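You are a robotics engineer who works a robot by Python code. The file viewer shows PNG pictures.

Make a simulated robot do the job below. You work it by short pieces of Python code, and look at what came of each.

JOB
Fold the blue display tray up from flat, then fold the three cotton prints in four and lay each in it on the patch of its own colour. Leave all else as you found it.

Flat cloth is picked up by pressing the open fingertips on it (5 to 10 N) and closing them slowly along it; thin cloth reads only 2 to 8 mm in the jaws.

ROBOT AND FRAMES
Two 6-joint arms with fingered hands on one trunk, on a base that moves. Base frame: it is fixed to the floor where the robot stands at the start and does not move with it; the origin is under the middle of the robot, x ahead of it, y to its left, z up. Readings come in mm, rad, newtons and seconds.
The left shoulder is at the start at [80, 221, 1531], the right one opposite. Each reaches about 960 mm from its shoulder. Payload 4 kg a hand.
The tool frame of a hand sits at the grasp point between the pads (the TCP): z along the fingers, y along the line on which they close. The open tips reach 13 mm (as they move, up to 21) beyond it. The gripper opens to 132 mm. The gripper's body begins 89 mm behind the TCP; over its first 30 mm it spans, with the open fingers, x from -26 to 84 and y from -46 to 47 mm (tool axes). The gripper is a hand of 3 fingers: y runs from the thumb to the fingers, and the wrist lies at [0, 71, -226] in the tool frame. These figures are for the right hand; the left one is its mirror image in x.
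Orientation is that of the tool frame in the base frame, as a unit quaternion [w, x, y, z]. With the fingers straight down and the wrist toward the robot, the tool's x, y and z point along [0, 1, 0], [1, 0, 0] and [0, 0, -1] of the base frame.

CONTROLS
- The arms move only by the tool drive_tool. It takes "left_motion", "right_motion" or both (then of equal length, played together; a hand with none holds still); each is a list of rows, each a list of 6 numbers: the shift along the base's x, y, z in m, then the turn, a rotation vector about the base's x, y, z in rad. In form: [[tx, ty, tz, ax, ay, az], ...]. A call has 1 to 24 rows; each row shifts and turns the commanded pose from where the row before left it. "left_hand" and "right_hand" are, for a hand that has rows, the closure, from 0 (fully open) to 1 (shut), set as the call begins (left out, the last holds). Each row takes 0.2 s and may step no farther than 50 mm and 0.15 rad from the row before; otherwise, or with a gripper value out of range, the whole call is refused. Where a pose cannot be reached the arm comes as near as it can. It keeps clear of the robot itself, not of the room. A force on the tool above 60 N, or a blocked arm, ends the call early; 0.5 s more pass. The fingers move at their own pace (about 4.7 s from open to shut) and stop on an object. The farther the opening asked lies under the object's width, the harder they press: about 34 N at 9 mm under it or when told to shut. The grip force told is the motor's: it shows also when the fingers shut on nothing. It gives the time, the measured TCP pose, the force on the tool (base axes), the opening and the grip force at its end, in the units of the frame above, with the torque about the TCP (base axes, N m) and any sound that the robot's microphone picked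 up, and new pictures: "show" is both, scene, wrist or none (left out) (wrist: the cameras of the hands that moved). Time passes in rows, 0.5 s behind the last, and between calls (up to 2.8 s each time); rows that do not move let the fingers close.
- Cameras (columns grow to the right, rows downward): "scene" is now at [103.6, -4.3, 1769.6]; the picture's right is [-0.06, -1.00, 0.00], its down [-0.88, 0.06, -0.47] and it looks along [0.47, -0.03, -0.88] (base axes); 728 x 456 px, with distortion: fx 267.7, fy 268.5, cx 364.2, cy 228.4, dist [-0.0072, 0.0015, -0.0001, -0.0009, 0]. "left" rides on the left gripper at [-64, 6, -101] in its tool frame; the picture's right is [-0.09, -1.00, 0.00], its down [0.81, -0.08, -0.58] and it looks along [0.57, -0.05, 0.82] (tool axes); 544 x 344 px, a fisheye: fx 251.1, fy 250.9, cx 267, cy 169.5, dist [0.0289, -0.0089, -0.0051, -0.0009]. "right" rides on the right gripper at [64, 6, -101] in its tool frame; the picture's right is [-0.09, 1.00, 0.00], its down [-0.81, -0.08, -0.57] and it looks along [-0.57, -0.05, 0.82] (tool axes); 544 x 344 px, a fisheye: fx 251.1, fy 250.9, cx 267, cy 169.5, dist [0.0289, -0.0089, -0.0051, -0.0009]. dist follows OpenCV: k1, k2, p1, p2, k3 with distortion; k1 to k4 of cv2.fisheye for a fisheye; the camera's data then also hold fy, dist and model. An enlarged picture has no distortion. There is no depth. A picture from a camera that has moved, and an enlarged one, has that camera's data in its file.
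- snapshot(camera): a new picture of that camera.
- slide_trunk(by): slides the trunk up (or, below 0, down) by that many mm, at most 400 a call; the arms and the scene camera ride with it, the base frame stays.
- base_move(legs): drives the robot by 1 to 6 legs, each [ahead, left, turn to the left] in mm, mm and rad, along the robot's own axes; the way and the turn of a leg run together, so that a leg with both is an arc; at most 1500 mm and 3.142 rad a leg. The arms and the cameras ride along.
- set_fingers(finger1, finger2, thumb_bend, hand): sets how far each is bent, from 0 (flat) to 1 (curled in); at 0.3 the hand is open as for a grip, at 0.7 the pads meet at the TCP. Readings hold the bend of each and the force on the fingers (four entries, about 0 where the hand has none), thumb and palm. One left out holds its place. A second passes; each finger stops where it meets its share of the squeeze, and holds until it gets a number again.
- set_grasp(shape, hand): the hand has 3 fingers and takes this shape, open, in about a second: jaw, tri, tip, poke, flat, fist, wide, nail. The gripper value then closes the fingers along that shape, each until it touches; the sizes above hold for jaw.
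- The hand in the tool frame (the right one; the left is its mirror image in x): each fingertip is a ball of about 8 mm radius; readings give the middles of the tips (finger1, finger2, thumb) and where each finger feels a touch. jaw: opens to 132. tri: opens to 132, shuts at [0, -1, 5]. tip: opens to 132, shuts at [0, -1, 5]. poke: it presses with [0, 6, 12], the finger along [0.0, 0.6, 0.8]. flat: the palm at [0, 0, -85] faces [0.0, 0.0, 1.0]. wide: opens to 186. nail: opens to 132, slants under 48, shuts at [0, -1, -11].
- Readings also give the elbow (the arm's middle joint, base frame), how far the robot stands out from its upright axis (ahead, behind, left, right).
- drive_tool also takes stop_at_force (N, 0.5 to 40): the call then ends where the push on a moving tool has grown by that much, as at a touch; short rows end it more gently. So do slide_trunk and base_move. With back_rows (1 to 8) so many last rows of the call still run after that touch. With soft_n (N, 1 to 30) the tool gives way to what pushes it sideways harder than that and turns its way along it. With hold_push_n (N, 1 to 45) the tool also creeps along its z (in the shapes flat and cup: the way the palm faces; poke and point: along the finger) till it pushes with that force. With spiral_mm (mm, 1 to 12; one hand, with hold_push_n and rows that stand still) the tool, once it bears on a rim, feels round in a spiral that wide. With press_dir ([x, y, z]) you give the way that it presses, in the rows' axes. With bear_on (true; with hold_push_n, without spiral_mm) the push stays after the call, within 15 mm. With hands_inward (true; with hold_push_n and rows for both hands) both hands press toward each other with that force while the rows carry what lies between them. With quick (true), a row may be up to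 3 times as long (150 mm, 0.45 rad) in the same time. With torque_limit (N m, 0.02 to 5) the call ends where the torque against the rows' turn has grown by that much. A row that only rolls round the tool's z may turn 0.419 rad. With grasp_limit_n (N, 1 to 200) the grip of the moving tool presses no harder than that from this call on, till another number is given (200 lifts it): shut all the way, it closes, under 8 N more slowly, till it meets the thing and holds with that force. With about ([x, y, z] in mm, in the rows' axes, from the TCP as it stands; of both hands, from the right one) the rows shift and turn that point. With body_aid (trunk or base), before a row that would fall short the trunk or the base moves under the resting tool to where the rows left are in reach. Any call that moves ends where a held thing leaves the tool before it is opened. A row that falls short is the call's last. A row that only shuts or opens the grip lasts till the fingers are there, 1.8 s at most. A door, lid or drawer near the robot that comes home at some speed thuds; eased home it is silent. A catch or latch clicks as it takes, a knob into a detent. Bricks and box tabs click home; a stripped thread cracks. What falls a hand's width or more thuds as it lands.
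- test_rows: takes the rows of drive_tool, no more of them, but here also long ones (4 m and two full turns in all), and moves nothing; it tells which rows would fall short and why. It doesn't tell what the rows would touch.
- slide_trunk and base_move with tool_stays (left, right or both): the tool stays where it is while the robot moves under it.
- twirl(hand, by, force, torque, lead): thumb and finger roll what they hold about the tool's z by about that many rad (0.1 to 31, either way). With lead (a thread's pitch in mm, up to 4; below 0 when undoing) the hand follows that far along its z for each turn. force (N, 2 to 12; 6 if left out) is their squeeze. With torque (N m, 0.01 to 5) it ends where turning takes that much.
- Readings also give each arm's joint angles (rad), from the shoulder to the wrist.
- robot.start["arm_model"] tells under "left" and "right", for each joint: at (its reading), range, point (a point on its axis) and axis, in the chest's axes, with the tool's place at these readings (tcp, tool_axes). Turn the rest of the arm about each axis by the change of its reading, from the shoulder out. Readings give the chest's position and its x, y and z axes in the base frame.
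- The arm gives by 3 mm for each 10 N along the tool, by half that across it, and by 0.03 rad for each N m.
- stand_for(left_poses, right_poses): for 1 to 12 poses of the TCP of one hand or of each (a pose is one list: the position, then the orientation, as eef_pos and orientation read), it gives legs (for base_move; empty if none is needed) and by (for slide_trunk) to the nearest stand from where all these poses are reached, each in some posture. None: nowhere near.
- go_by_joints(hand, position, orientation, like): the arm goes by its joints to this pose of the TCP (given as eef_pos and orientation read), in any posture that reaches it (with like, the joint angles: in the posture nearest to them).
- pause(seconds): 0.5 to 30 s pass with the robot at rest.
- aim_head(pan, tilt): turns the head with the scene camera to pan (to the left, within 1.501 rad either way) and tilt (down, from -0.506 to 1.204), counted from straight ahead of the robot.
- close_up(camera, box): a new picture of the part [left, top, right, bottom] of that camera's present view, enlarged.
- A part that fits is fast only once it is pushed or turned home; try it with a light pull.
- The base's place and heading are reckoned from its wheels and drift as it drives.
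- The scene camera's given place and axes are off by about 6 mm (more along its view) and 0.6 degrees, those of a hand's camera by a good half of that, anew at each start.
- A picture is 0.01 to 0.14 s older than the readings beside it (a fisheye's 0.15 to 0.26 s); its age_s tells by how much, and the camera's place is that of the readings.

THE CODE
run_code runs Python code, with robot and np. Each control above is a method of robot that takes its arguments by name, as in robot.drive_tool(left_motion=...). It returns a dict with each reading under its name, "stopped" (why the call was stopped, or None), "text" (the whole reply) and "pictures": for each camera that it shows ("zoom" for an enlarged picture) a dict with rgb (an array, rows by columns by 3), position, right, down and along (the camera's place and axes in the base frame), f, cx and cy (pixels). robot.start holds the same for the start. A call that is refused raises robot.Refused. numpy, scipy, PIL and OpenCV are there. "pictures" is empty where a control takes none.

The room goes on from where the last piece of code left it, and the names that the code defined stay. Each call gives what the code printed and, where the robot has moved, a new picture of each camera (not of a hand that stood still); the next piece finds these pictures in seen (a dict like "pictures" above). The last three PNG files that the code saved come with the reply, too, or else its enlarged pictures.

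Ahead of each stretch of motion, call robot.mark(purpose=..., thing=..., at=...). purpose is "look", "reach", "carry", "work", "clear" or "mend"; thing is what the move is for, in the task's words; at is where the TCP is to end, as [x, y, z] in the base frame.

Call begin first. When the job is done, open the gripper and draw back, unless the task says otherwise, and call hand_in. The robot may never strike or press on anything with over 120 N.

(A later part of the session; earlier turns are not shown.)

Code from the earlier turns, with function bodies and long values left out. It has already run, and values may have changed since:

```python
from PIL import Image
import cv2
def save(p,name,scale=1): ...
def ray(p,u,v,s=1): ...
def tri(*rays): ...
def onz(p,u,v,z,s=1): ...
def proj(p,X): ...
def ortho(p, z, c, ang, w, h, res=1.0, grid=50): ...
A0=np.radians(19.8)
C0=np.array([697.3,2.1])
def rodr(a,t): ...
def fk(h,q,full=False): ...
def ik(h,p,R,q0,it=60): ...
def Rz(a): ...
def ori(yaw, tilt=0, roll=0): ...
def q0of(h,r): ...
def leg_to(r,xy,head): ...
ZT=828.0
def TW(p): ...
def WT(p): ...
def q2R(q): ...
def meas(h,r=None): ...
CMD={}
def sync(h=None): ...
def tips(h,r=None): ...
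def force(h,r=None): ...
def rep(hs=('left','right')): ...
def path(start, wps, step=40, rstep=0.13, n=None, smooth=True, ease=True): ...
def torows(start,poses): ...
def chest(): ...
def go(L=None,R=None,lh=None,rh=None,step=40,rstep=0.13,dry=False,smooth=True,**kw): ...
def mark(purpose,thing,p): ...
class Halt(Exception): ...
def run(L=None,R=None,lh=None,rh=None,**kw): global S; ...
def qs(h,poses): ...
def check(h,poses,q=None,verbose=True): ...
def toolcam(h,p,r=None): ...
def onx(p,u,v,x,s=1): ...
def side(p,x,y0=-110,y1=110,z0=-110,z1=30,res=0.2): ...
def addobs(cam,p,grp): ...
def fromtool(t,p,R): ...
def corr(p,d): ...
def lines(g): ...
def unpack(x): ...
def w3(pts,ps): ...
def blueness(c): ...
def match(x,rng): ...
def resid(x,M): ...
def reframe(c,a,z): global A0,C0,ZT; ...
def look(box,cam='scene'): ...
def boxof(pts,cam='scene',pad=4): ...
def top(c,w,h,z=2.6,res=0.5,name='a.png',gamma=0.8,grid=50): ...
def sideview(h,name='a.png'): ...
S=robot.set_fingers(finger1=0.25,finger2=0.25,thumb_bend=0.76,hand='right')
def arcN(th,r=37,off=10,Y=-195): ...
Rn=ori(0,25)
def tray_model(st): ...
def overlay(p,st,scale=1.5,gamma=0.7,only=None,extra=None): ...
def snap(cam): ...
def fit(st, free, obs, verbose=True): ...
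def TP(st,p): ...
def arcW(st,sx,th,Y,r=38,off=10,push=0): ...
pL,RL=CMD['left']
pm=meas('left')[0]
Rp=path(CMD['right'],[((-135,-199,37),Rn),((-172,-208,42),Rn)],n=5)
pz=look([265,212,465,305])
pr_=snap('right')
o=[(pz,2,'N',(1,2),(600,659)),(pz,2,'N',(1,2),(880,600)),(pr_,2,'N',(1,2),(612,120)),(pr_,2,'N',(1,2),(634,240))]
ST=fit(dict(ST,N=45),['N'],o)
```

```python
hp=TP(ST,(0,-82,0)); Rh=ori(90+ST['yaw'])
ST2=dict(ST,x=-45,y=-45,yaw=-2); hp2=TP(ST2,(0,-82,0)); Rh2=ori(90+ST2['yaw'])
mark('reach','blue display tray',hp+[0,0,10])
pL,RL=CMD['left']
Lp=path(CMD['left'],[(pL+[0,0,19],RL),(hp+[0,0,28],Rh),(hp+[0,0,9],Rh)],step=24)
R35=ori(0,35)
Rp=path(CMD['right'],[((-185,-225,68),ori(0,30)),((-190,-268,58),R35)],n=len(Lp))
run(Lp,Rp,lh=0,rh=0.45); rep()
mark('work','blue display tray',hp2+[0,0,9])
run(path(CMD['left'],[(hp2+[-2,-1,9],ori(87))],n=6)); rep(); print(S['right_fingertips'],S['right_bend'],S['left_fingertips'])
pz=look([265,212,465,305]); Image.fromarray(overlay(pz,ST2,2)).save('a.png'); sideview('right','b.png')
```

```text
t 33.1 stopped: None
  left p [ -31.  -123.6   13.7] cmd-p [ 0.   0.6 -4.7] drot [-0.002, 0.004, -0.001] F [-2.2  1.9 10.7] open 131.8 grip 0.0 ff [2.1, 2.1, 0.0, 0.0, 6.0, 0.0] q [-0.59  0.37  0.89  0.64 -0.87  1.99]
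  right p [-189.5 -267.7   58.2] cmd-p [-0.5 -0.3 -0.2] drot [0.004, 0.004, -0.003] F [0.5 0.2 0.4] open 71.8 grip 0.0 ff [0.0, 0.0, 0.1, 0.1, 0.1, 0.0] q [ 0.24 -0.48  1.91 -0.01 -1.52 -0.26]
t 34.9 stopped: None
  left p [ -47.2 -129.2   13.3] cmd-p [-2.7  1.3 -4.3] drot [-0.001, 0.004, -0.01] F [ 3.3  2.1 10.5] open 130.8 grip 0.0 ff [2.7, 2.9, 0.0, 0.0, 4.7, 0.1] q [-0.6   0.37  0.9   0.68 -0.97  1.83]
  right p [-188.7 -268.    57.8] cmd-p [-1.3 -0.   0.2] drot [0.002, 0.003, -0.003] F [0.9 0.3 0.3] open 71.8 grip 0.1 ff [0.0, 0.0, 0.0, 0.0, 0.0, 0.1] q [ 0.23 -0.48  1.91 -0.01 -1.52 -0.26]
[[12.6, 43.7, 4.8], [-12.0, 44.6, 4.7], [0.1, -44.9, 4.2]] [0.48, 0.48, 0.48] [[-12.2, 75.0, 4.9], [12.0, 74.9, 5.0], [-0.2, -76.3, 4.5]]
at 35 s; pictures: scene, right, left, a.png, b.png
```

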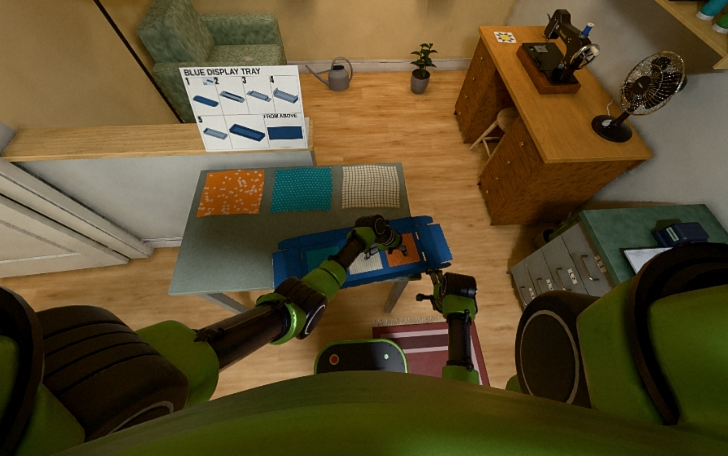

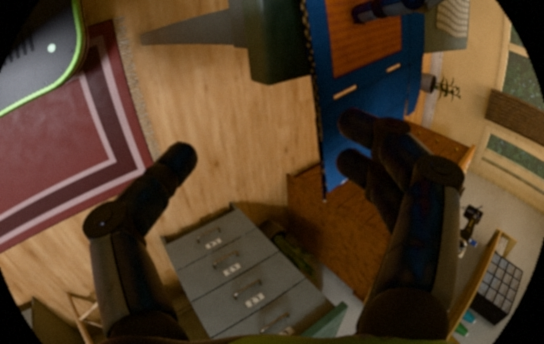

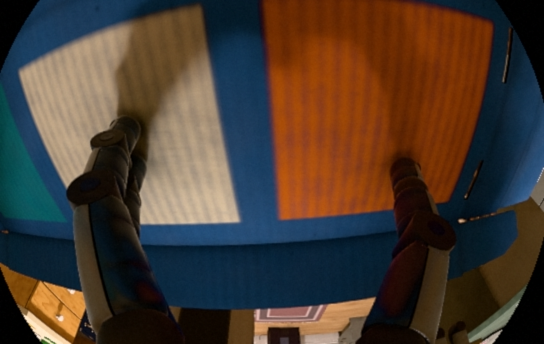

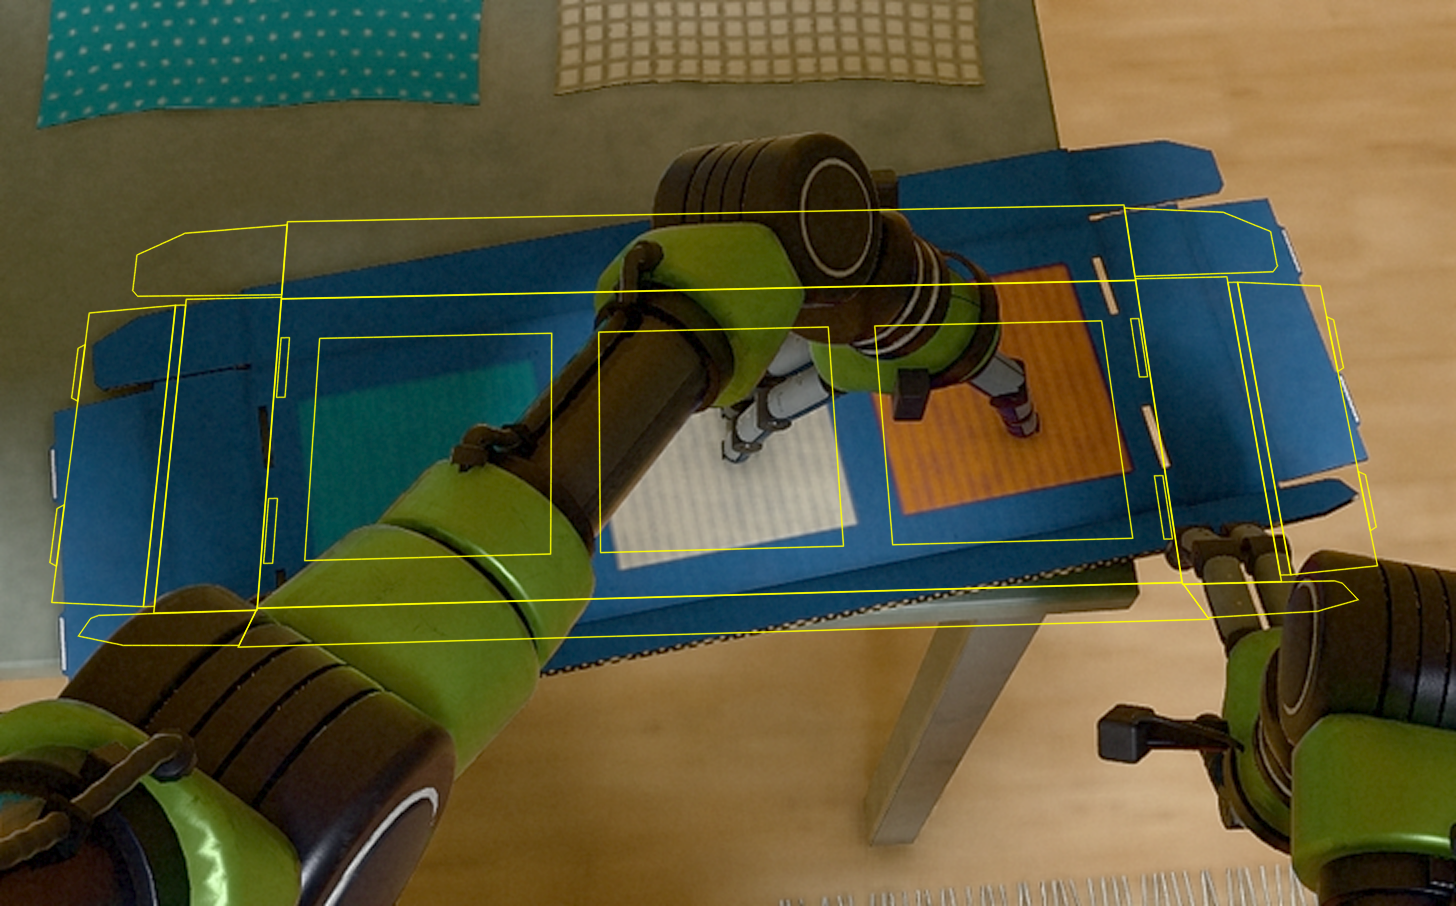

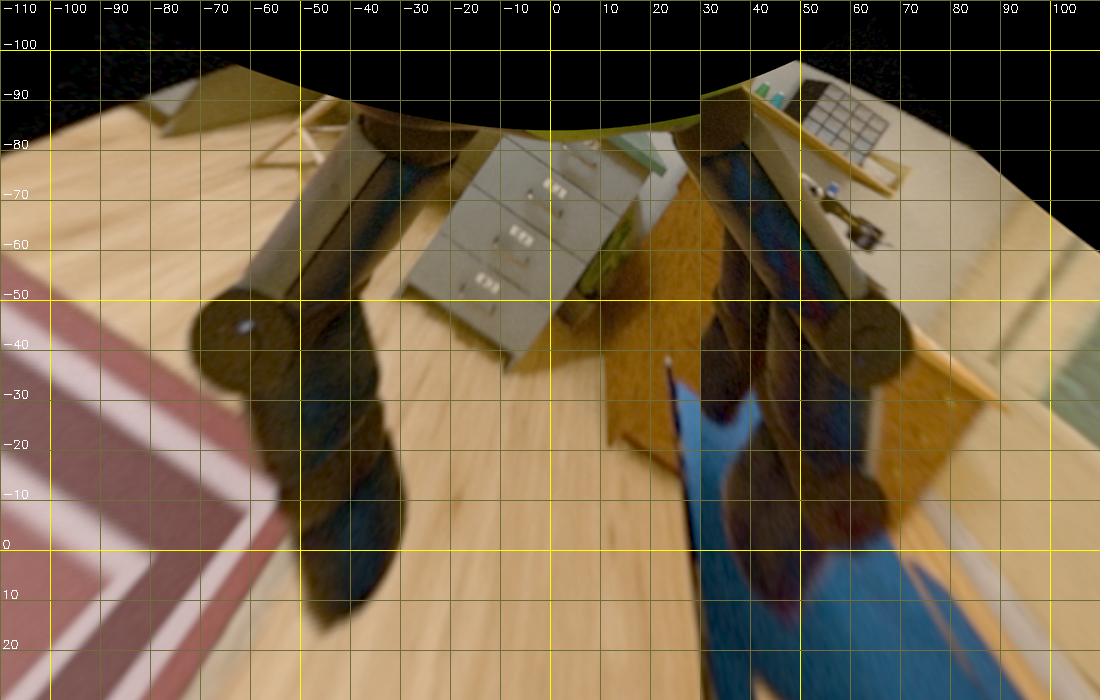

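```python
def autofit(st,p,names=('p_teal','p_cream','p_orange'),free=('x','y','yaw'),rngs=(14,8,4,3)):
    rgb=p['rgb'].astype(np.float32); H,W=rgb.shape[:2]; st=dict(st)
    for rng in rngs:
        m=tray_model(st); O=[]
        for n in names:
            poly=m[n]; cen=poly.mean(0)
            for i in range(4):
                a,b=poly[i],poly[(i+1)%4]; nn=(a+b)/2-cen; nn/=np.linalg.norm(nn)
                for t in np.linspace(0.15,0.85,6):
                    ss=np.arange(-rng,rng+.01,0.25); pts=a+t*(b-a)+ss[:,None]*nn
                    uv=proj(p,pts@Rz(A0).T+[C0[0],C0[1],ZT]).astype(np.float32)
                    if uv.min()<2 or uv[:,0].max()>W-3 or uv[:,1].max()>H-3: continue
                    col=cv2.remap(rgb,uv[:,0][None],uv[:,1][None],cv2.INTER_LINEAR)[0]
                    ci,co=col[:4].mean(0)+3,col[-4:].mean(0)+3
                    if not(co[2]>1.3*co[1] and co[2]>1.8*co[0]): continue
                    good={'p_teal':ci[1]>2*ci[0] and ci[2]<1.2*ci[1],'p_cream':ci[0]>=ci[1]>=ci[2] and ci[2]>0.5*ci[0] and ci[0]>60,'p_orange':ci[0]>1.5*ci[1] and ci[0]>3*ci[2]}[n]
                    if not good: continue
                    f=(col-co)@(ci-co)/np.dot(ci-co,ci-co); k=np.argmin(np.abs(np.convolve(f,np.ones(3)/3,'same')[2:-2]-0.5))+2
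                    O.append((p,1,n,(i,(i+1)%4),tuple(uv[k])))
        st=fit(st,list(free),O,verbose=(rng==rngs[-1]))
    print('edge points',len(O)); return st
ST=autofit(dict(ST,x=-45,y=-44,yaw=7.7),pz)
THUMB=np.array([0,-44.9,4.2])
def at(tip,R,off=None): return (np.array(tip,float)-R@(THUMB if off is None else off),R)
pL,RL=CMD['left']; STn=dict(ST,y=ST['y']-24)
Rn=ori(ST['yaw'],40)
mark('work','blue display tray',pL+[3,-26,0])
Lp=path(CMD['left'],[(pL+[3,-26,0],RL)],n=5)
Rp=path(CMD['right'],[at(arcW(STn,-1,25,-222),Rn)],n=5)
print(CMD['right'][0]+CMD['right'][1]@THUMB,arcW(STn,-1,25,-222))
run(Lp,Rp); rep()
pz=look([265,212,465,305]); ST=autofit(STn,pz); Image.fromarray(overlay(pz,ST,2)).save('a.png')
print(Rz(-np.radians(ST['yaw']))@(tips('left')-[ST['x'],ST['y'],0]).T)
```

```text
{'x': -45.2, 'y': -43.1, 'yaw': 8.0} rms 0.42 max 0.9
edge points 38
[-224.37 -268.     28.81] [-138.75 -304.43    9.  ]
t 37.1 stopped: None
  left p [ -45.4 -154.    14. ] cmd-p [-1.4  0.1 -5. ] drot [-0.004, 0.003, -0.006] F [-0.4  4.1 12.1] open 131.3 grip 0.2 ff [4.1, 2.7, 0.0, 0.0, 5.0, 0.0] q [-0.64  0.44  0.79  0.69 -0.93  1.83]
  right p [-106.6 -300.4   41.5] cmd-p [-0.7  0.4 -0.4] drot [0.003, 0.002, -0.001] F [ 0.9 -0.   0.7] open 71.8 grip 0.1 ff [0.0, 0.0, 0.0, 0.0, 0.0, 0.0] q [ 0.34 -0.27  1.69  0.02 -1.42 -0.49]
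{'x': -43.3, 'y': -65.1, 'yaw': 7.6} rms 0.39 max 1.4
edge points 36
[[  10.76  -12.39  -26.53]
 [ -17.    -12.4  -160.56]
 [   8.2     8.94   10.33]]
at 37 s; pictures: scene, right, left, a.png
```

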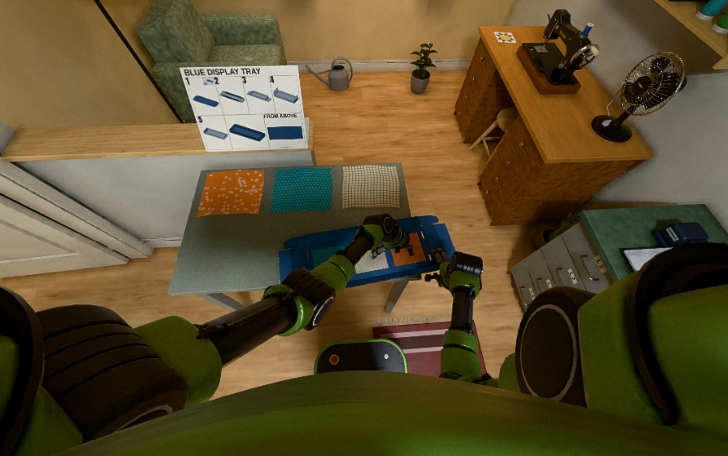

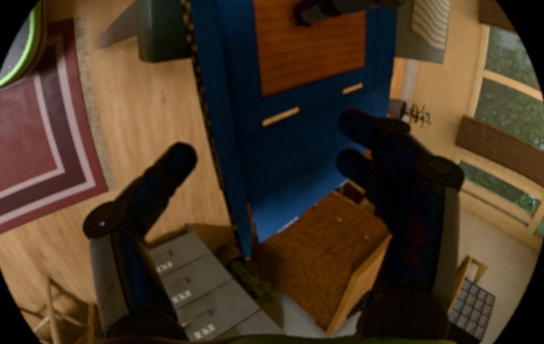

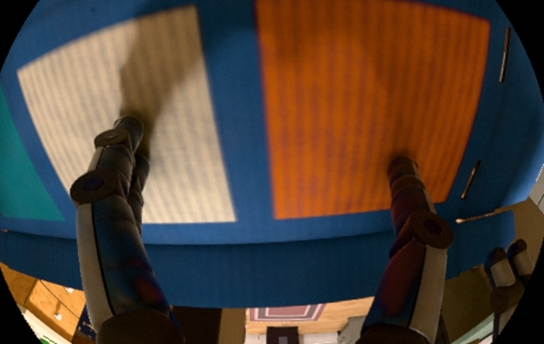

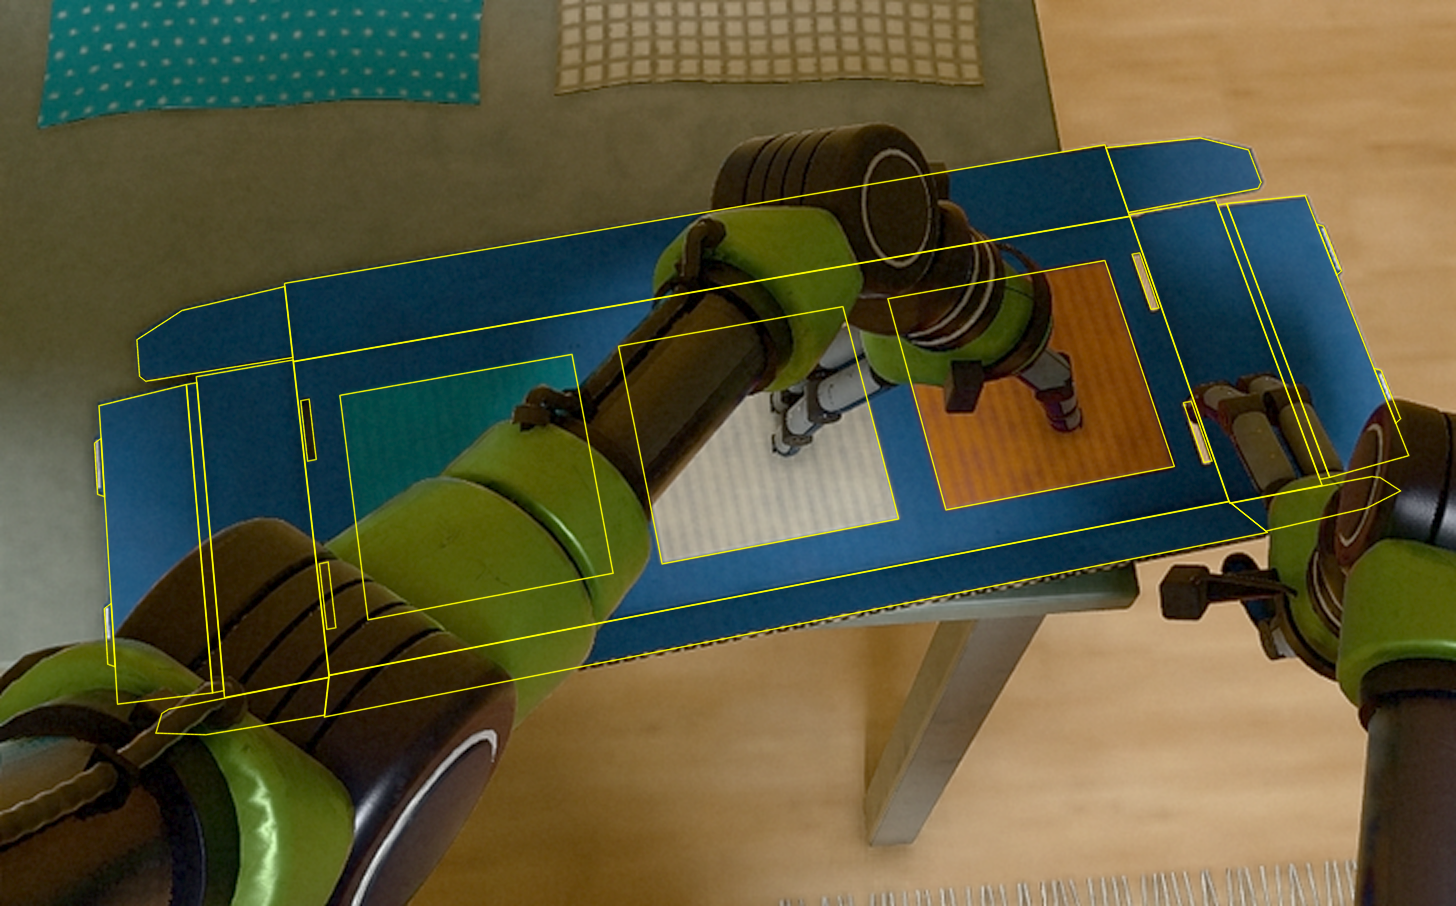

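```python
Rn=ori(ST['yaw'],40)
mark('work','near long wall of the blue display tray',at(arcW(ST,-1,147,-220),Rn)[0])
pL,RL=CMD['left']
ths=(36,48,62,76,90,104,118,130,140,146)
Lp=[(pL+[0,0,-min(i+1,3)*3.6],RL) for i in range(len(ths))]
run(Lp,[at(arcW(ST,-1,t,-220,r=38,off=10 if t<55 else 7),Rn) for t in ths]); rep(); print(tips('right'))
pz=look([265,212,465,305]); ST=autofit(ST,pz); pr_=snap('right')
Image.fromarray(overlay(pz,dict(ST,N=145),2)).save('a.png'); Image.fromarray(overlay(pr_,dict(ST,N=145),2)).save('b.png')
```

```text
t 39.7 stopped: None
  left p [ -42.7 -156.    13.2] cmd-p [ -4.2   2.1 -15. ] drot [-0.005, 0.013, -0.012] F [ 2.7  9.4 32.1] open 132.0 grip 0.1 ff [6.0, 11.9, 0.1, 0.0, 14.3, 0.0] q [-0.64  0.46  0.74  0.7  -0.9   1.82]
  right p [ -51.2 -288.9   63.6] cmd-p [ 9.6  2.1 -2.5] drot [0.01, -0.026, 0.0] F [-14.9  -5.4   7.5] open 73.2 grip 0.0 ff [0.0, 0.0, 0.1, 0.1, 17.1, 0.0] q [ 0.23 -0.13  1.64  0.   -1.54 -0.38]
[[ -16.04 -271.35   86.92]
 [ -12.15 -295.64   87.71]
 [ -84.29 -293.9    31.23]]
{'x': -41.7, 'y': -66.3, 'yaw': 8.1} rms 0.36 max 0.6
edge points 20
at 40 s; pictures: scene, right, left, a.png, b.png
```

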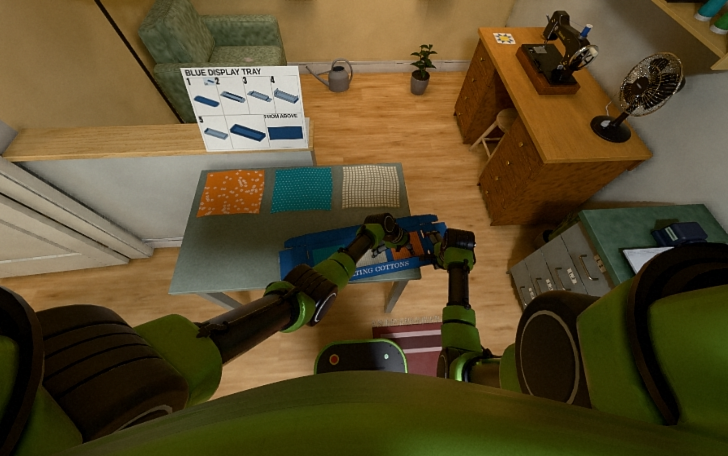

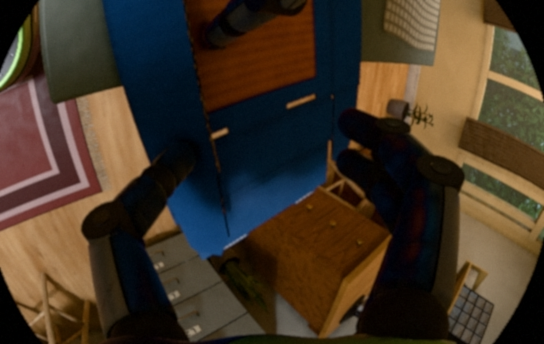

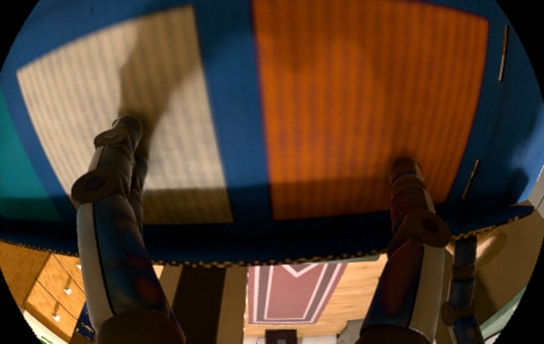

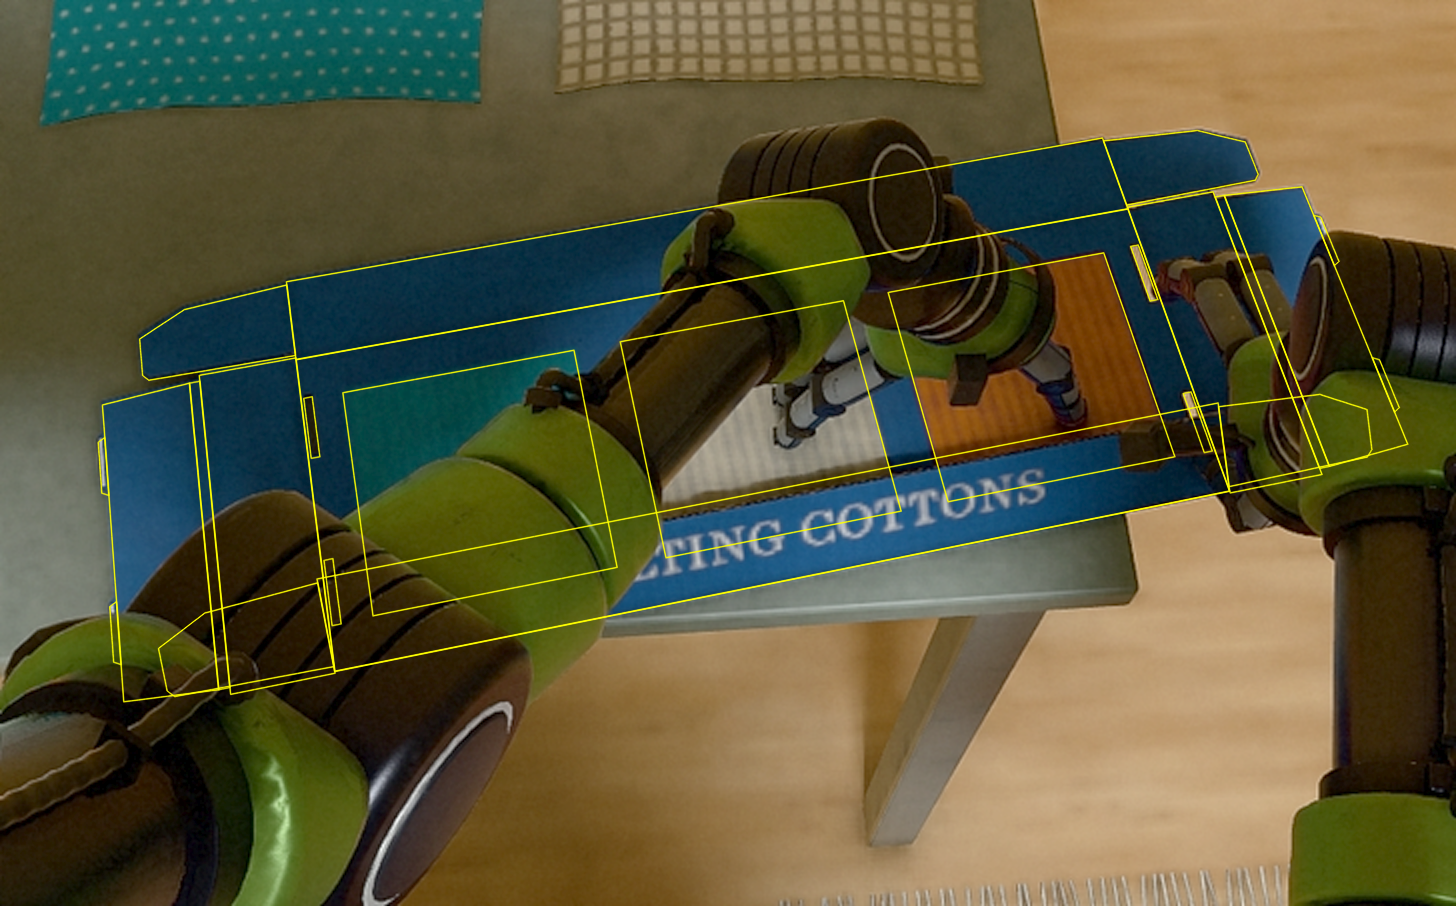

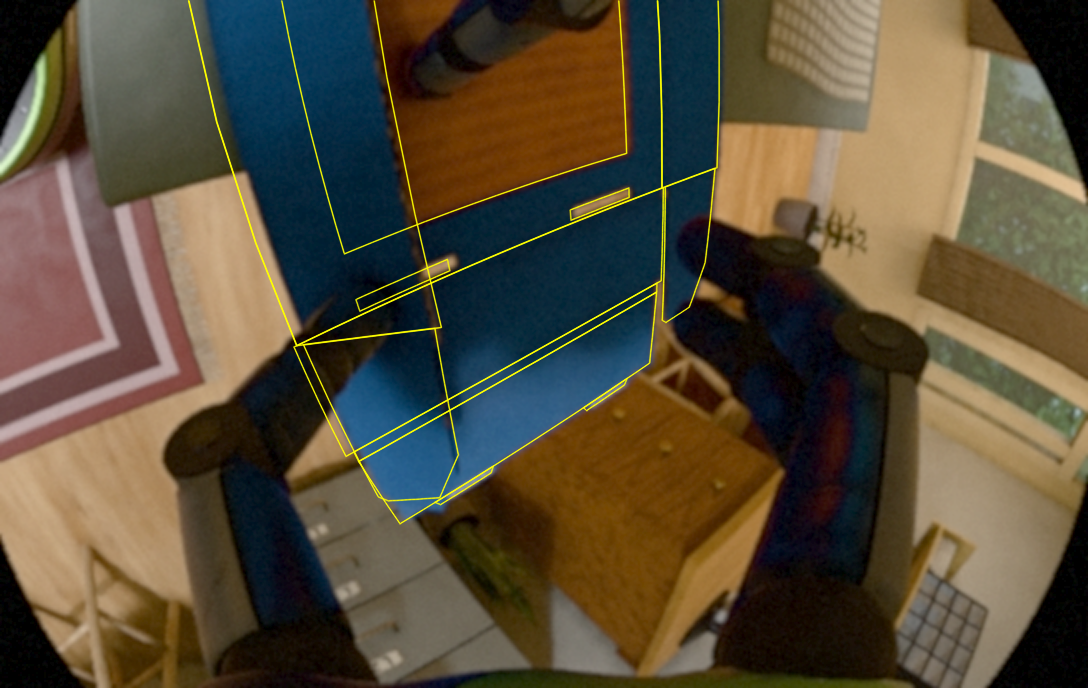

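```python
o=[(pz,2,'N',(1,2),(700,513)),(pz,2,'N',(1,2),(1000,455)),(pr_,2,'N',(1,2),(385,100)),(pr_,2,'N',(1,2),(413,240))]
ST=fit(dict(ST,N=135),['N'],o); s1=fit(ST,['N'],o[:2]); s2=fit(ST,['N'],o[2:])
def inT(st,p): return (Rz(-np.radians(st['yaw']))@(np.atleast_2d(p)-[st['x'],st['y'],0]).T).T
print(inT(ST,tips('right')),inT(ST,tips('left')))
```

```text
{'N': 133.5} rms 1.33 max 1.8
{'N': 130.1} rms 0.16 max 0.2
{'N': 138.3} rms 0.21 max 0.3
[[  -3.49 -206.62   86.92]
 [  -3.06 -231.22   87.71]
 [ -74.23 -219.33   31.23]] [[  11.7   -17.68    8.9 ]
 [ -11.58  -12.18    8.6 ]
 [ -26.56 -162.86    8.76]]
at 40 s; pictures: none, as the robot has not moved
```

```python
Ry=Rz(np.radians(ST['yaw'])); pR,RR=CMD['right']
mark('work','near long wall of the blue display tray',pR+Ry@[8,0,-4])
run(None,[(pR+Ry@[4.5,0,-1.5],RR),(pR+Ry@[8,0,-4],RR)]); rep(['right']); print(inT(ST,tips('right')))
pz=look([265,212,465,305]); pr_=snap('right')
Image.fromarray(overlay(pz,dict(ST,N=142),2)).save('a.png')
mark('clear','near long wall of the blue display tray',at(TP(ST,(-112,-222,48)),RR)[0])
go(None,[at(TP(ST,(-72,-220,40)),RR),at(TP(ST,(-95,-220,44)),RR),at(TP(ST,(-112,-222,52)),RR)],step=16); rep(['right'])
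pz2=look([265,212,465,305]); pr2=snap('right')
Image.fromarray(overlay(pz2,dict(ST,N=90),2)).save('b.png'); Image.fromarray(overlay(pr2,dict(ST,N=90),2)).save('c.png')
```

```text
t 40.8 stopped: None
  right p [ -42.5 -287.5   60.2] cmd-p [ 8.7  1.8 -3.1] drot [0.007, -0.028, 0.001] F [-16.4  -5.7   9.5] open 67.4 grip 0.0 ff [0.0, 0.0, 0.0, 0.0, 18.5, 0.0] q [ 0.22 -0.11  1.61  0.01 -1.53 -0.37]
[[   5.42 -206.56   83.5 ]
 [   5.83 -231.17   84.23]
 [ -60.93 -218.31   31.4 ]]
t 43.5 stopped: None
  right p [ -90.2 -297.9   83.8] cmd-p [0.3 0.2 0.3] drot [0.002, 0.004, 0.005] F [ 0.5  0.1 -0.2] open 71.8 grip 0.2 ff [0.1, 0.0, 0.1, 0.1, 0.1, 0.0] q [ 0.31 -0.25  1.8   0.02 -1.55 -0.46]
at 44 s; pictures: scene, right, a.png, b.png, c.png
```

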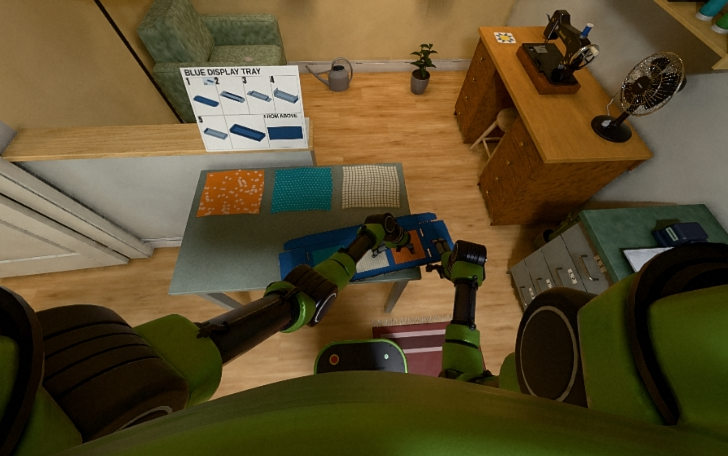

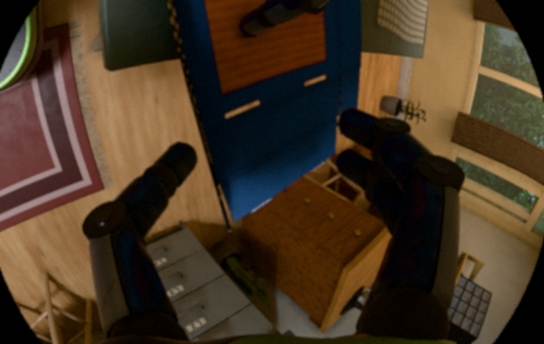

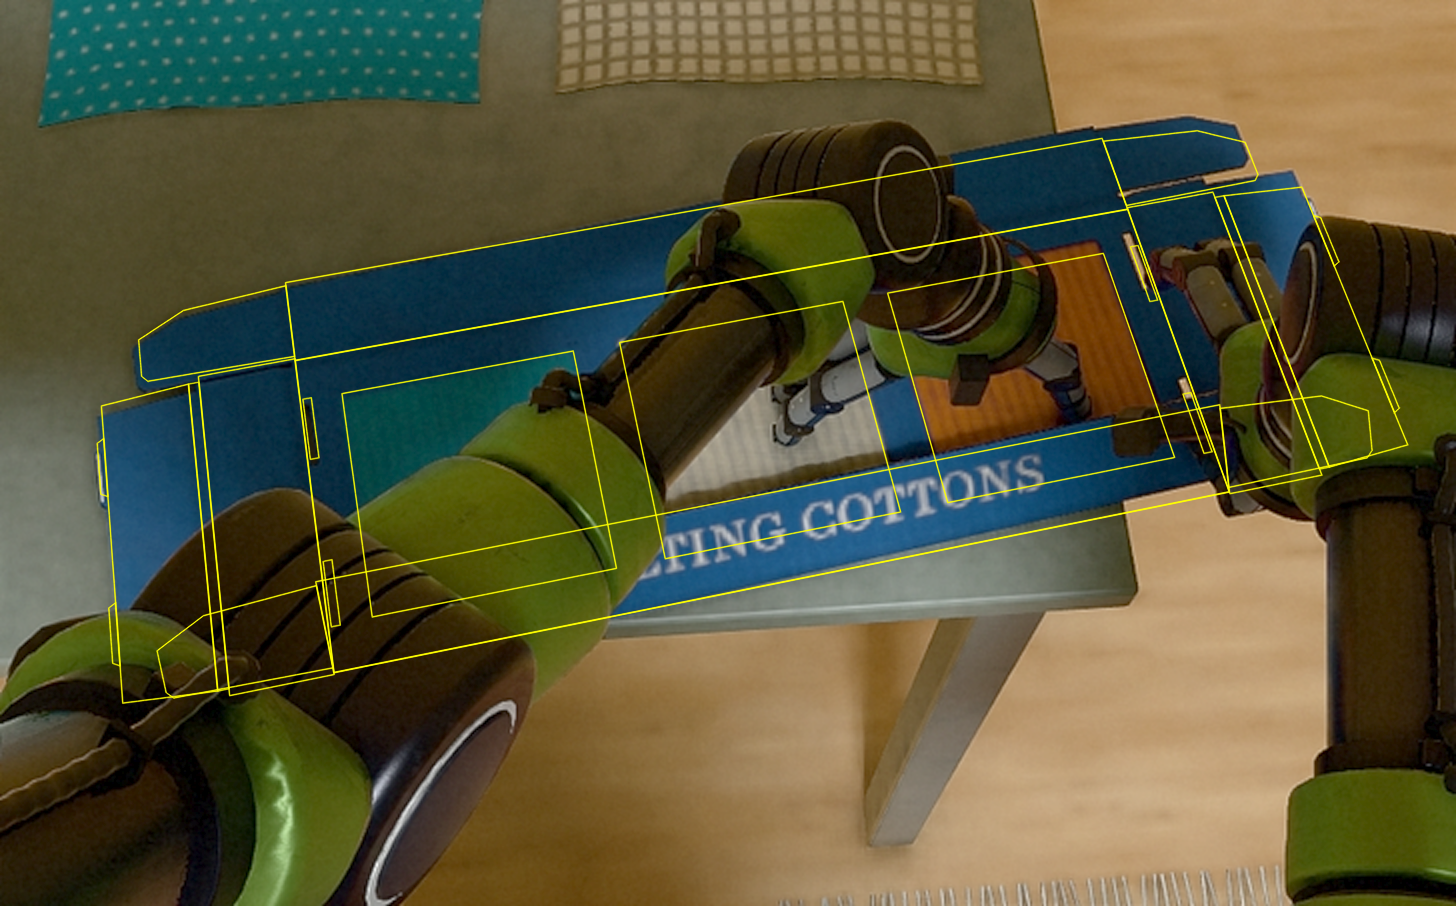

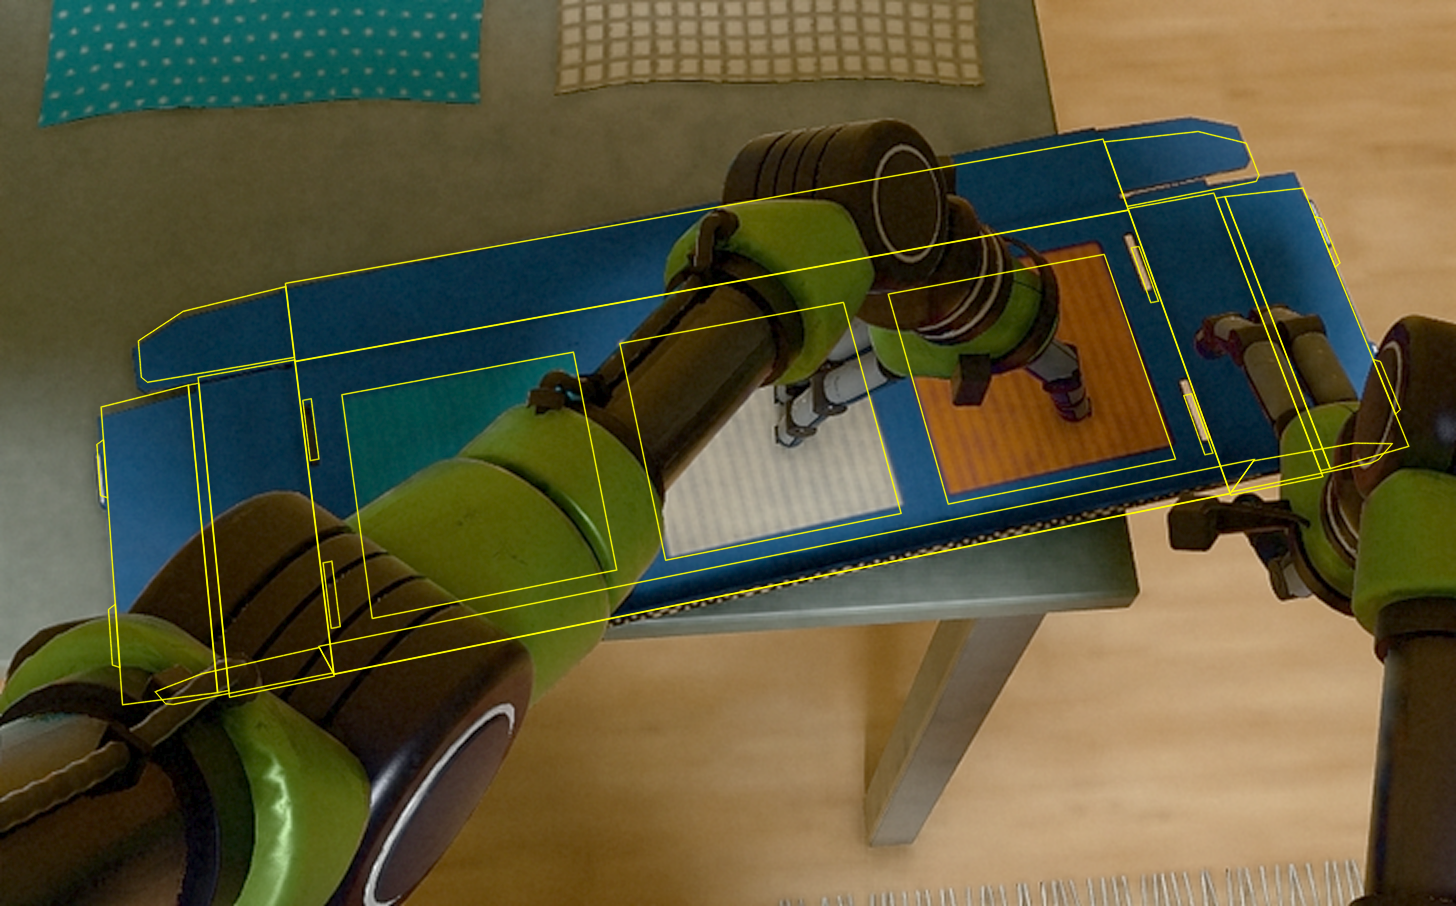

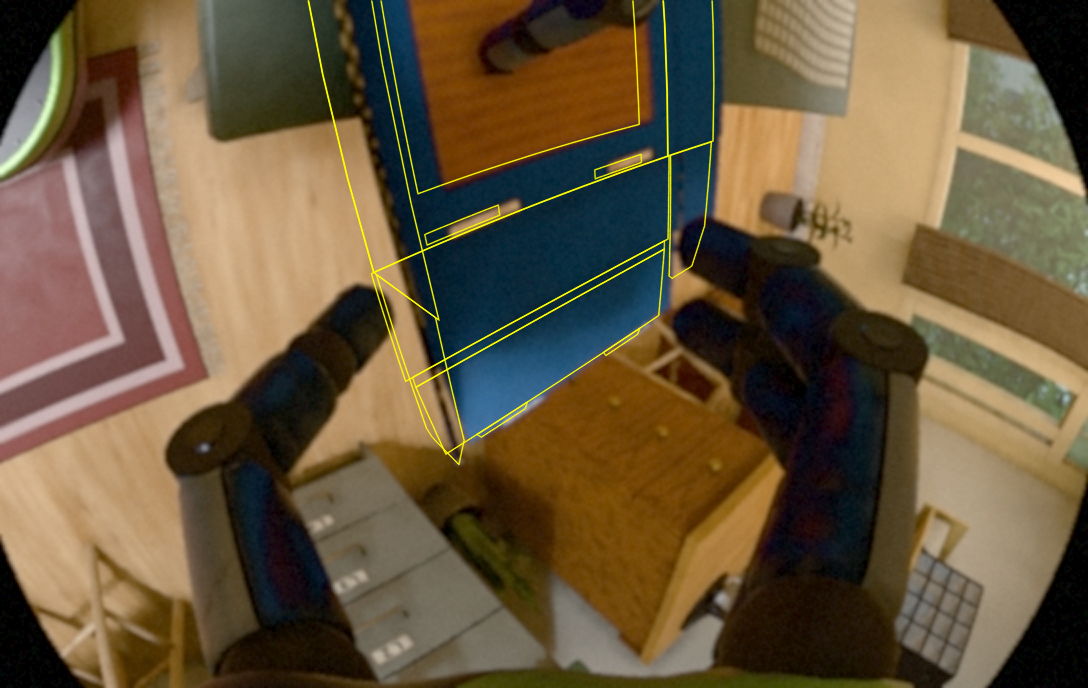

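```python
ST=autofit(dict(ST,yaw=9.3),pz2)
s1=fit(dict(ST,N=138),['N'],[(pz,2,'N',(1,2),(700,507)),(pz,2,'N',(1,2),(1000,441))])
ST=fit(dict(ST,N=70),['N'],[(pz2,2,'N',(1,2),(700,602)),(pz2,2,'N',(1,2),(1000,537))])
s2=fit(ST,['N'],[(pr2,2,'N',(1,2),(362,90)),(pr2,2,'N',(1,2),(398,240))])
```

```text
{'x': -39.3, 'y': -66.2, 'yaw': 9.7} rms 0.32 max 0.7
edge points 34
{'N': 135.8} rms 0.22 max 0.3
{'N': 69.5} rms 0.79 max 1.0
{'N': 74.3} rms 0.29 max 0.4
at 44 s; pictures: none, as the robot has not moved
```

```python
Rn=ori(ST['yaw'],40); Rh=ori(90+ST['yaw']); hp=TP(ST,(3,-84,0))
pm,Rm=meas('left')
mark('reach','blue display tray',hp)
Lp=[(np.r_[pm[:2],8],Rm),(np.r_[pm[:2],18],Rm),(np.r_[(pm[:2]+hp[:2])/2,21],ori(93.5)),(hp+[0,0,18],Rh),(hp+[0,0,10],Rh),(hp+[0,0,3],Rh)]
Rp=path(CMD['right'],[at(arcW(ST,-1,62,-220,r=42),Rn)],n=6)
run(Lp,Rp,lh=0); rep()
def wallarc(st,sx,Y,ths,r0,r1,th0,th1,rest,Rf,cx=0.55,cz=0.3):
    out=[]
    for t in ths:
        r=np.interp(t,[th0,th1],[r0,r1]); F=min(540,max(0,t-rest)*10)/r; tt=np.radians(t)
        p=arcW(st,sx,t,Y,r=r,off=10.5,push=cx*F*np.sin(tt))+[0,0,cz*F*np.cos(tt)]
        out.append(at(p,Rf(t) if callable(Rf) else Rf))
    return out
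Rp=wallarc(ST,-1,-220,(72,86,100,114,128,141,153,163,170,172),42,32,70,170,70,Rn)
mark('work','near long wall of the blue display tray',Rp[-1][0])
run([(hp+[0,0,-1.5],Rh)]*len(Rp),Rp); rep(); print(inT(ST,tips('right')))
pz=look([265,212,465,305]); ST=autofit(ST,pz); pr_=snap('right'); pl_=snap('left')
Image.fromarray(overlay(pz,dict(ST,N=170),2)).save('a.png'); Image.fromarray(overlay(pl_,dict(ST,N=170),2)).save('b.png')
```

```text
t 45.4 stopped: None
  left p [ -20.8 -150.8   13. ] cmd-p [ -1.4   2.3 -10. ] drot [-0.001, 0.006, -0.003] F [-4.8  1.2 23.8] open 132.0 grip 0.0 ff [9.6, 2.2, 0.0, 0.1, 11.4, 0.1] q [-0.62  0.47  0.73  0.65 -0.78  2.  ]
  right p [ -85.2 -297.3   66.2] cmd-p [0.3 0.1 0.3] drot [0.006, -0.0, 0.0] F [0.8 0.1 0.6] open 71.8 grip 0.1 ff [0.0, 0.0, 0.0, 0.0, 0.0, 0.1] q [ 0.3  -0.23  1.73  0.01 -1.51 -0.5 ]
t 48.0 stopped: None
  left p [ -20.8 -150.    12.8] cmd-p [ -1.4   1.5 -14.3] drot [-0.009, 0.013, -0.006] F [ 1.7  3.7 26.1] open 131.3 grip 0.0 ff [6.3, 9.8, 0.0, 0.0, 10.1, 0.0] q [-0.62  0.5   0.68  0.65 -0.76  1.99]
  right p [ -37.7 -289.6   56.8] cmd-p [ 12.1   2.6 -12.9] drot [0.011, -0.05, 0.001] F [-22.5  -4.6  37.2] open 67.7 grip 0.1 ff [0.1, 0.0, 0.0, 0.1, 43.9, 0.1] q [ 0.23 -0.07  1.56 -0.   -1.54 -0.41]
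[[   1.68 -207.87   79.26]
 [   2.32 -232.46   79.95]
 [ -67.21 -220.05   28.31]]
{'x': -39.6, 'y': -66.1, 'yaw': 9.9} rms 0.4 max 1.2
edge points 19
at 48 s; pictures: scene, right, left, a.png, b.png
```

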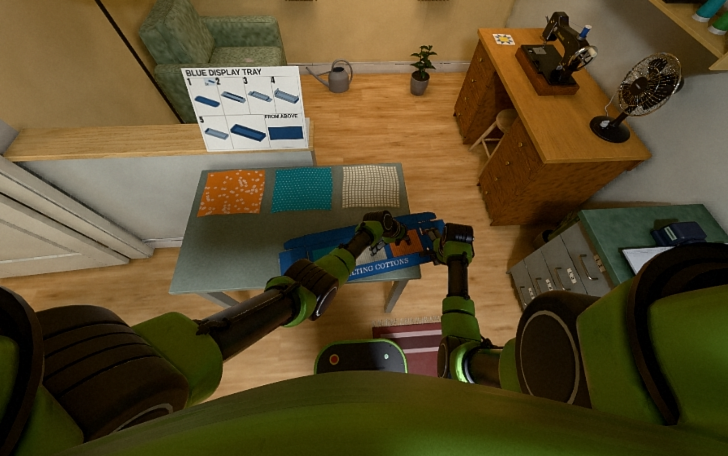

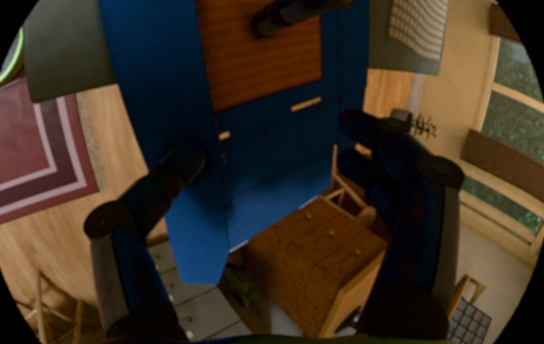

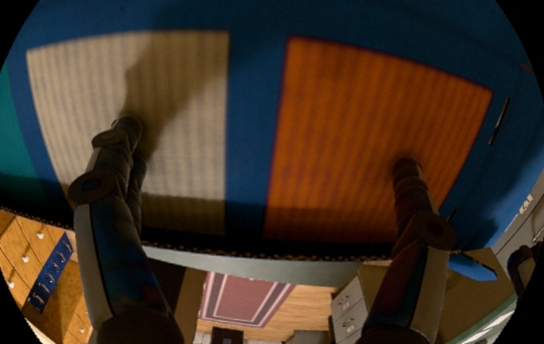

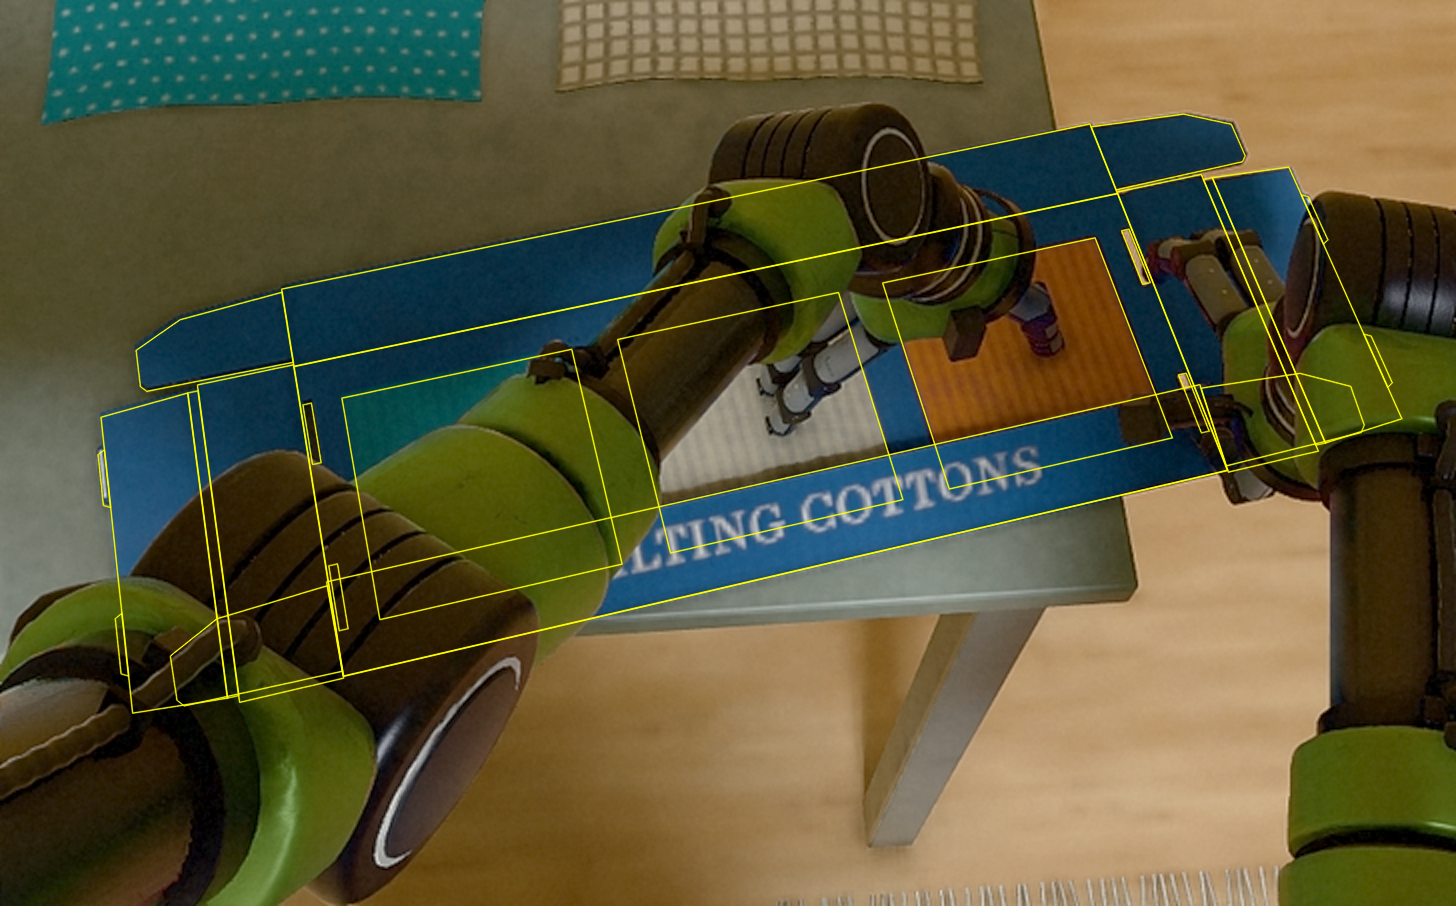

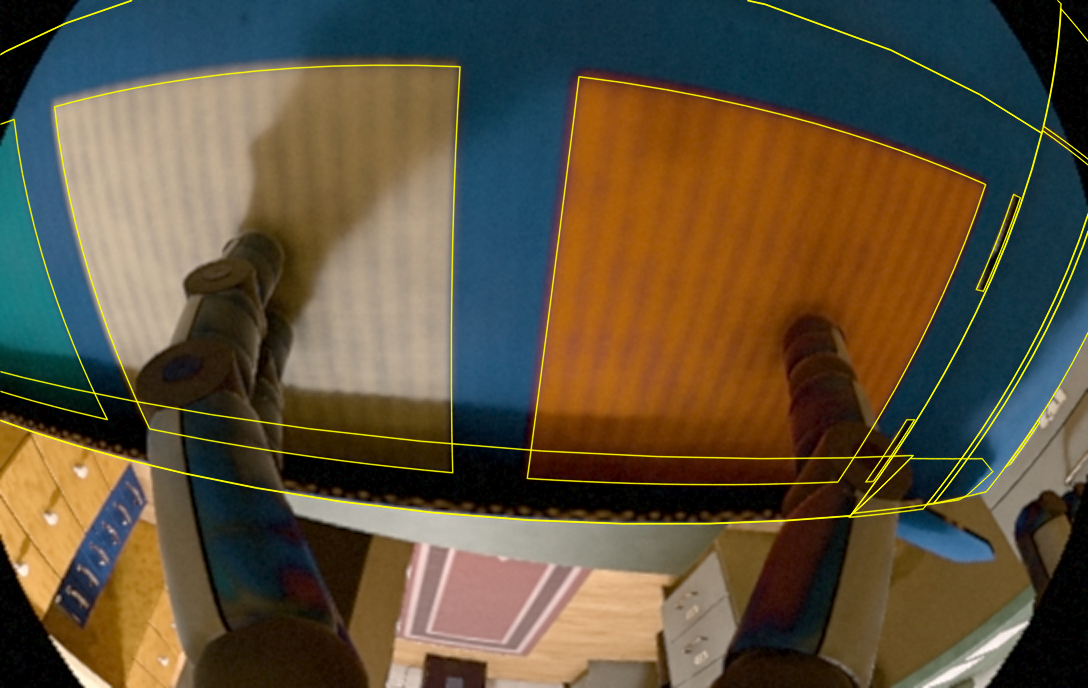

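```python
s1=fit(dict(ST,N=145),['N'],[(pl_,2,'N',(1,2),(400,503)),(pl_,2,'N',(1,2),(700,516)),(pl_,2,'N',(1,2),(60,431))])
a=look([60,0,330,300],'right'); Image.fromarray(overlay(a,None,1.7,0.55)).save('a.png')
Image.fromarray(overlay(pr_,s1,2,0.55)).save('b.png')
a=look([380,170,544,320],'left'); Image.fromarray(overlay(a,s1,1.7,0.55)).save('c.png')
```

```text
{'N': 147.1} rms 0.64 max 1.0
at 48 s; pictures: a.png, b.png, c.png
```

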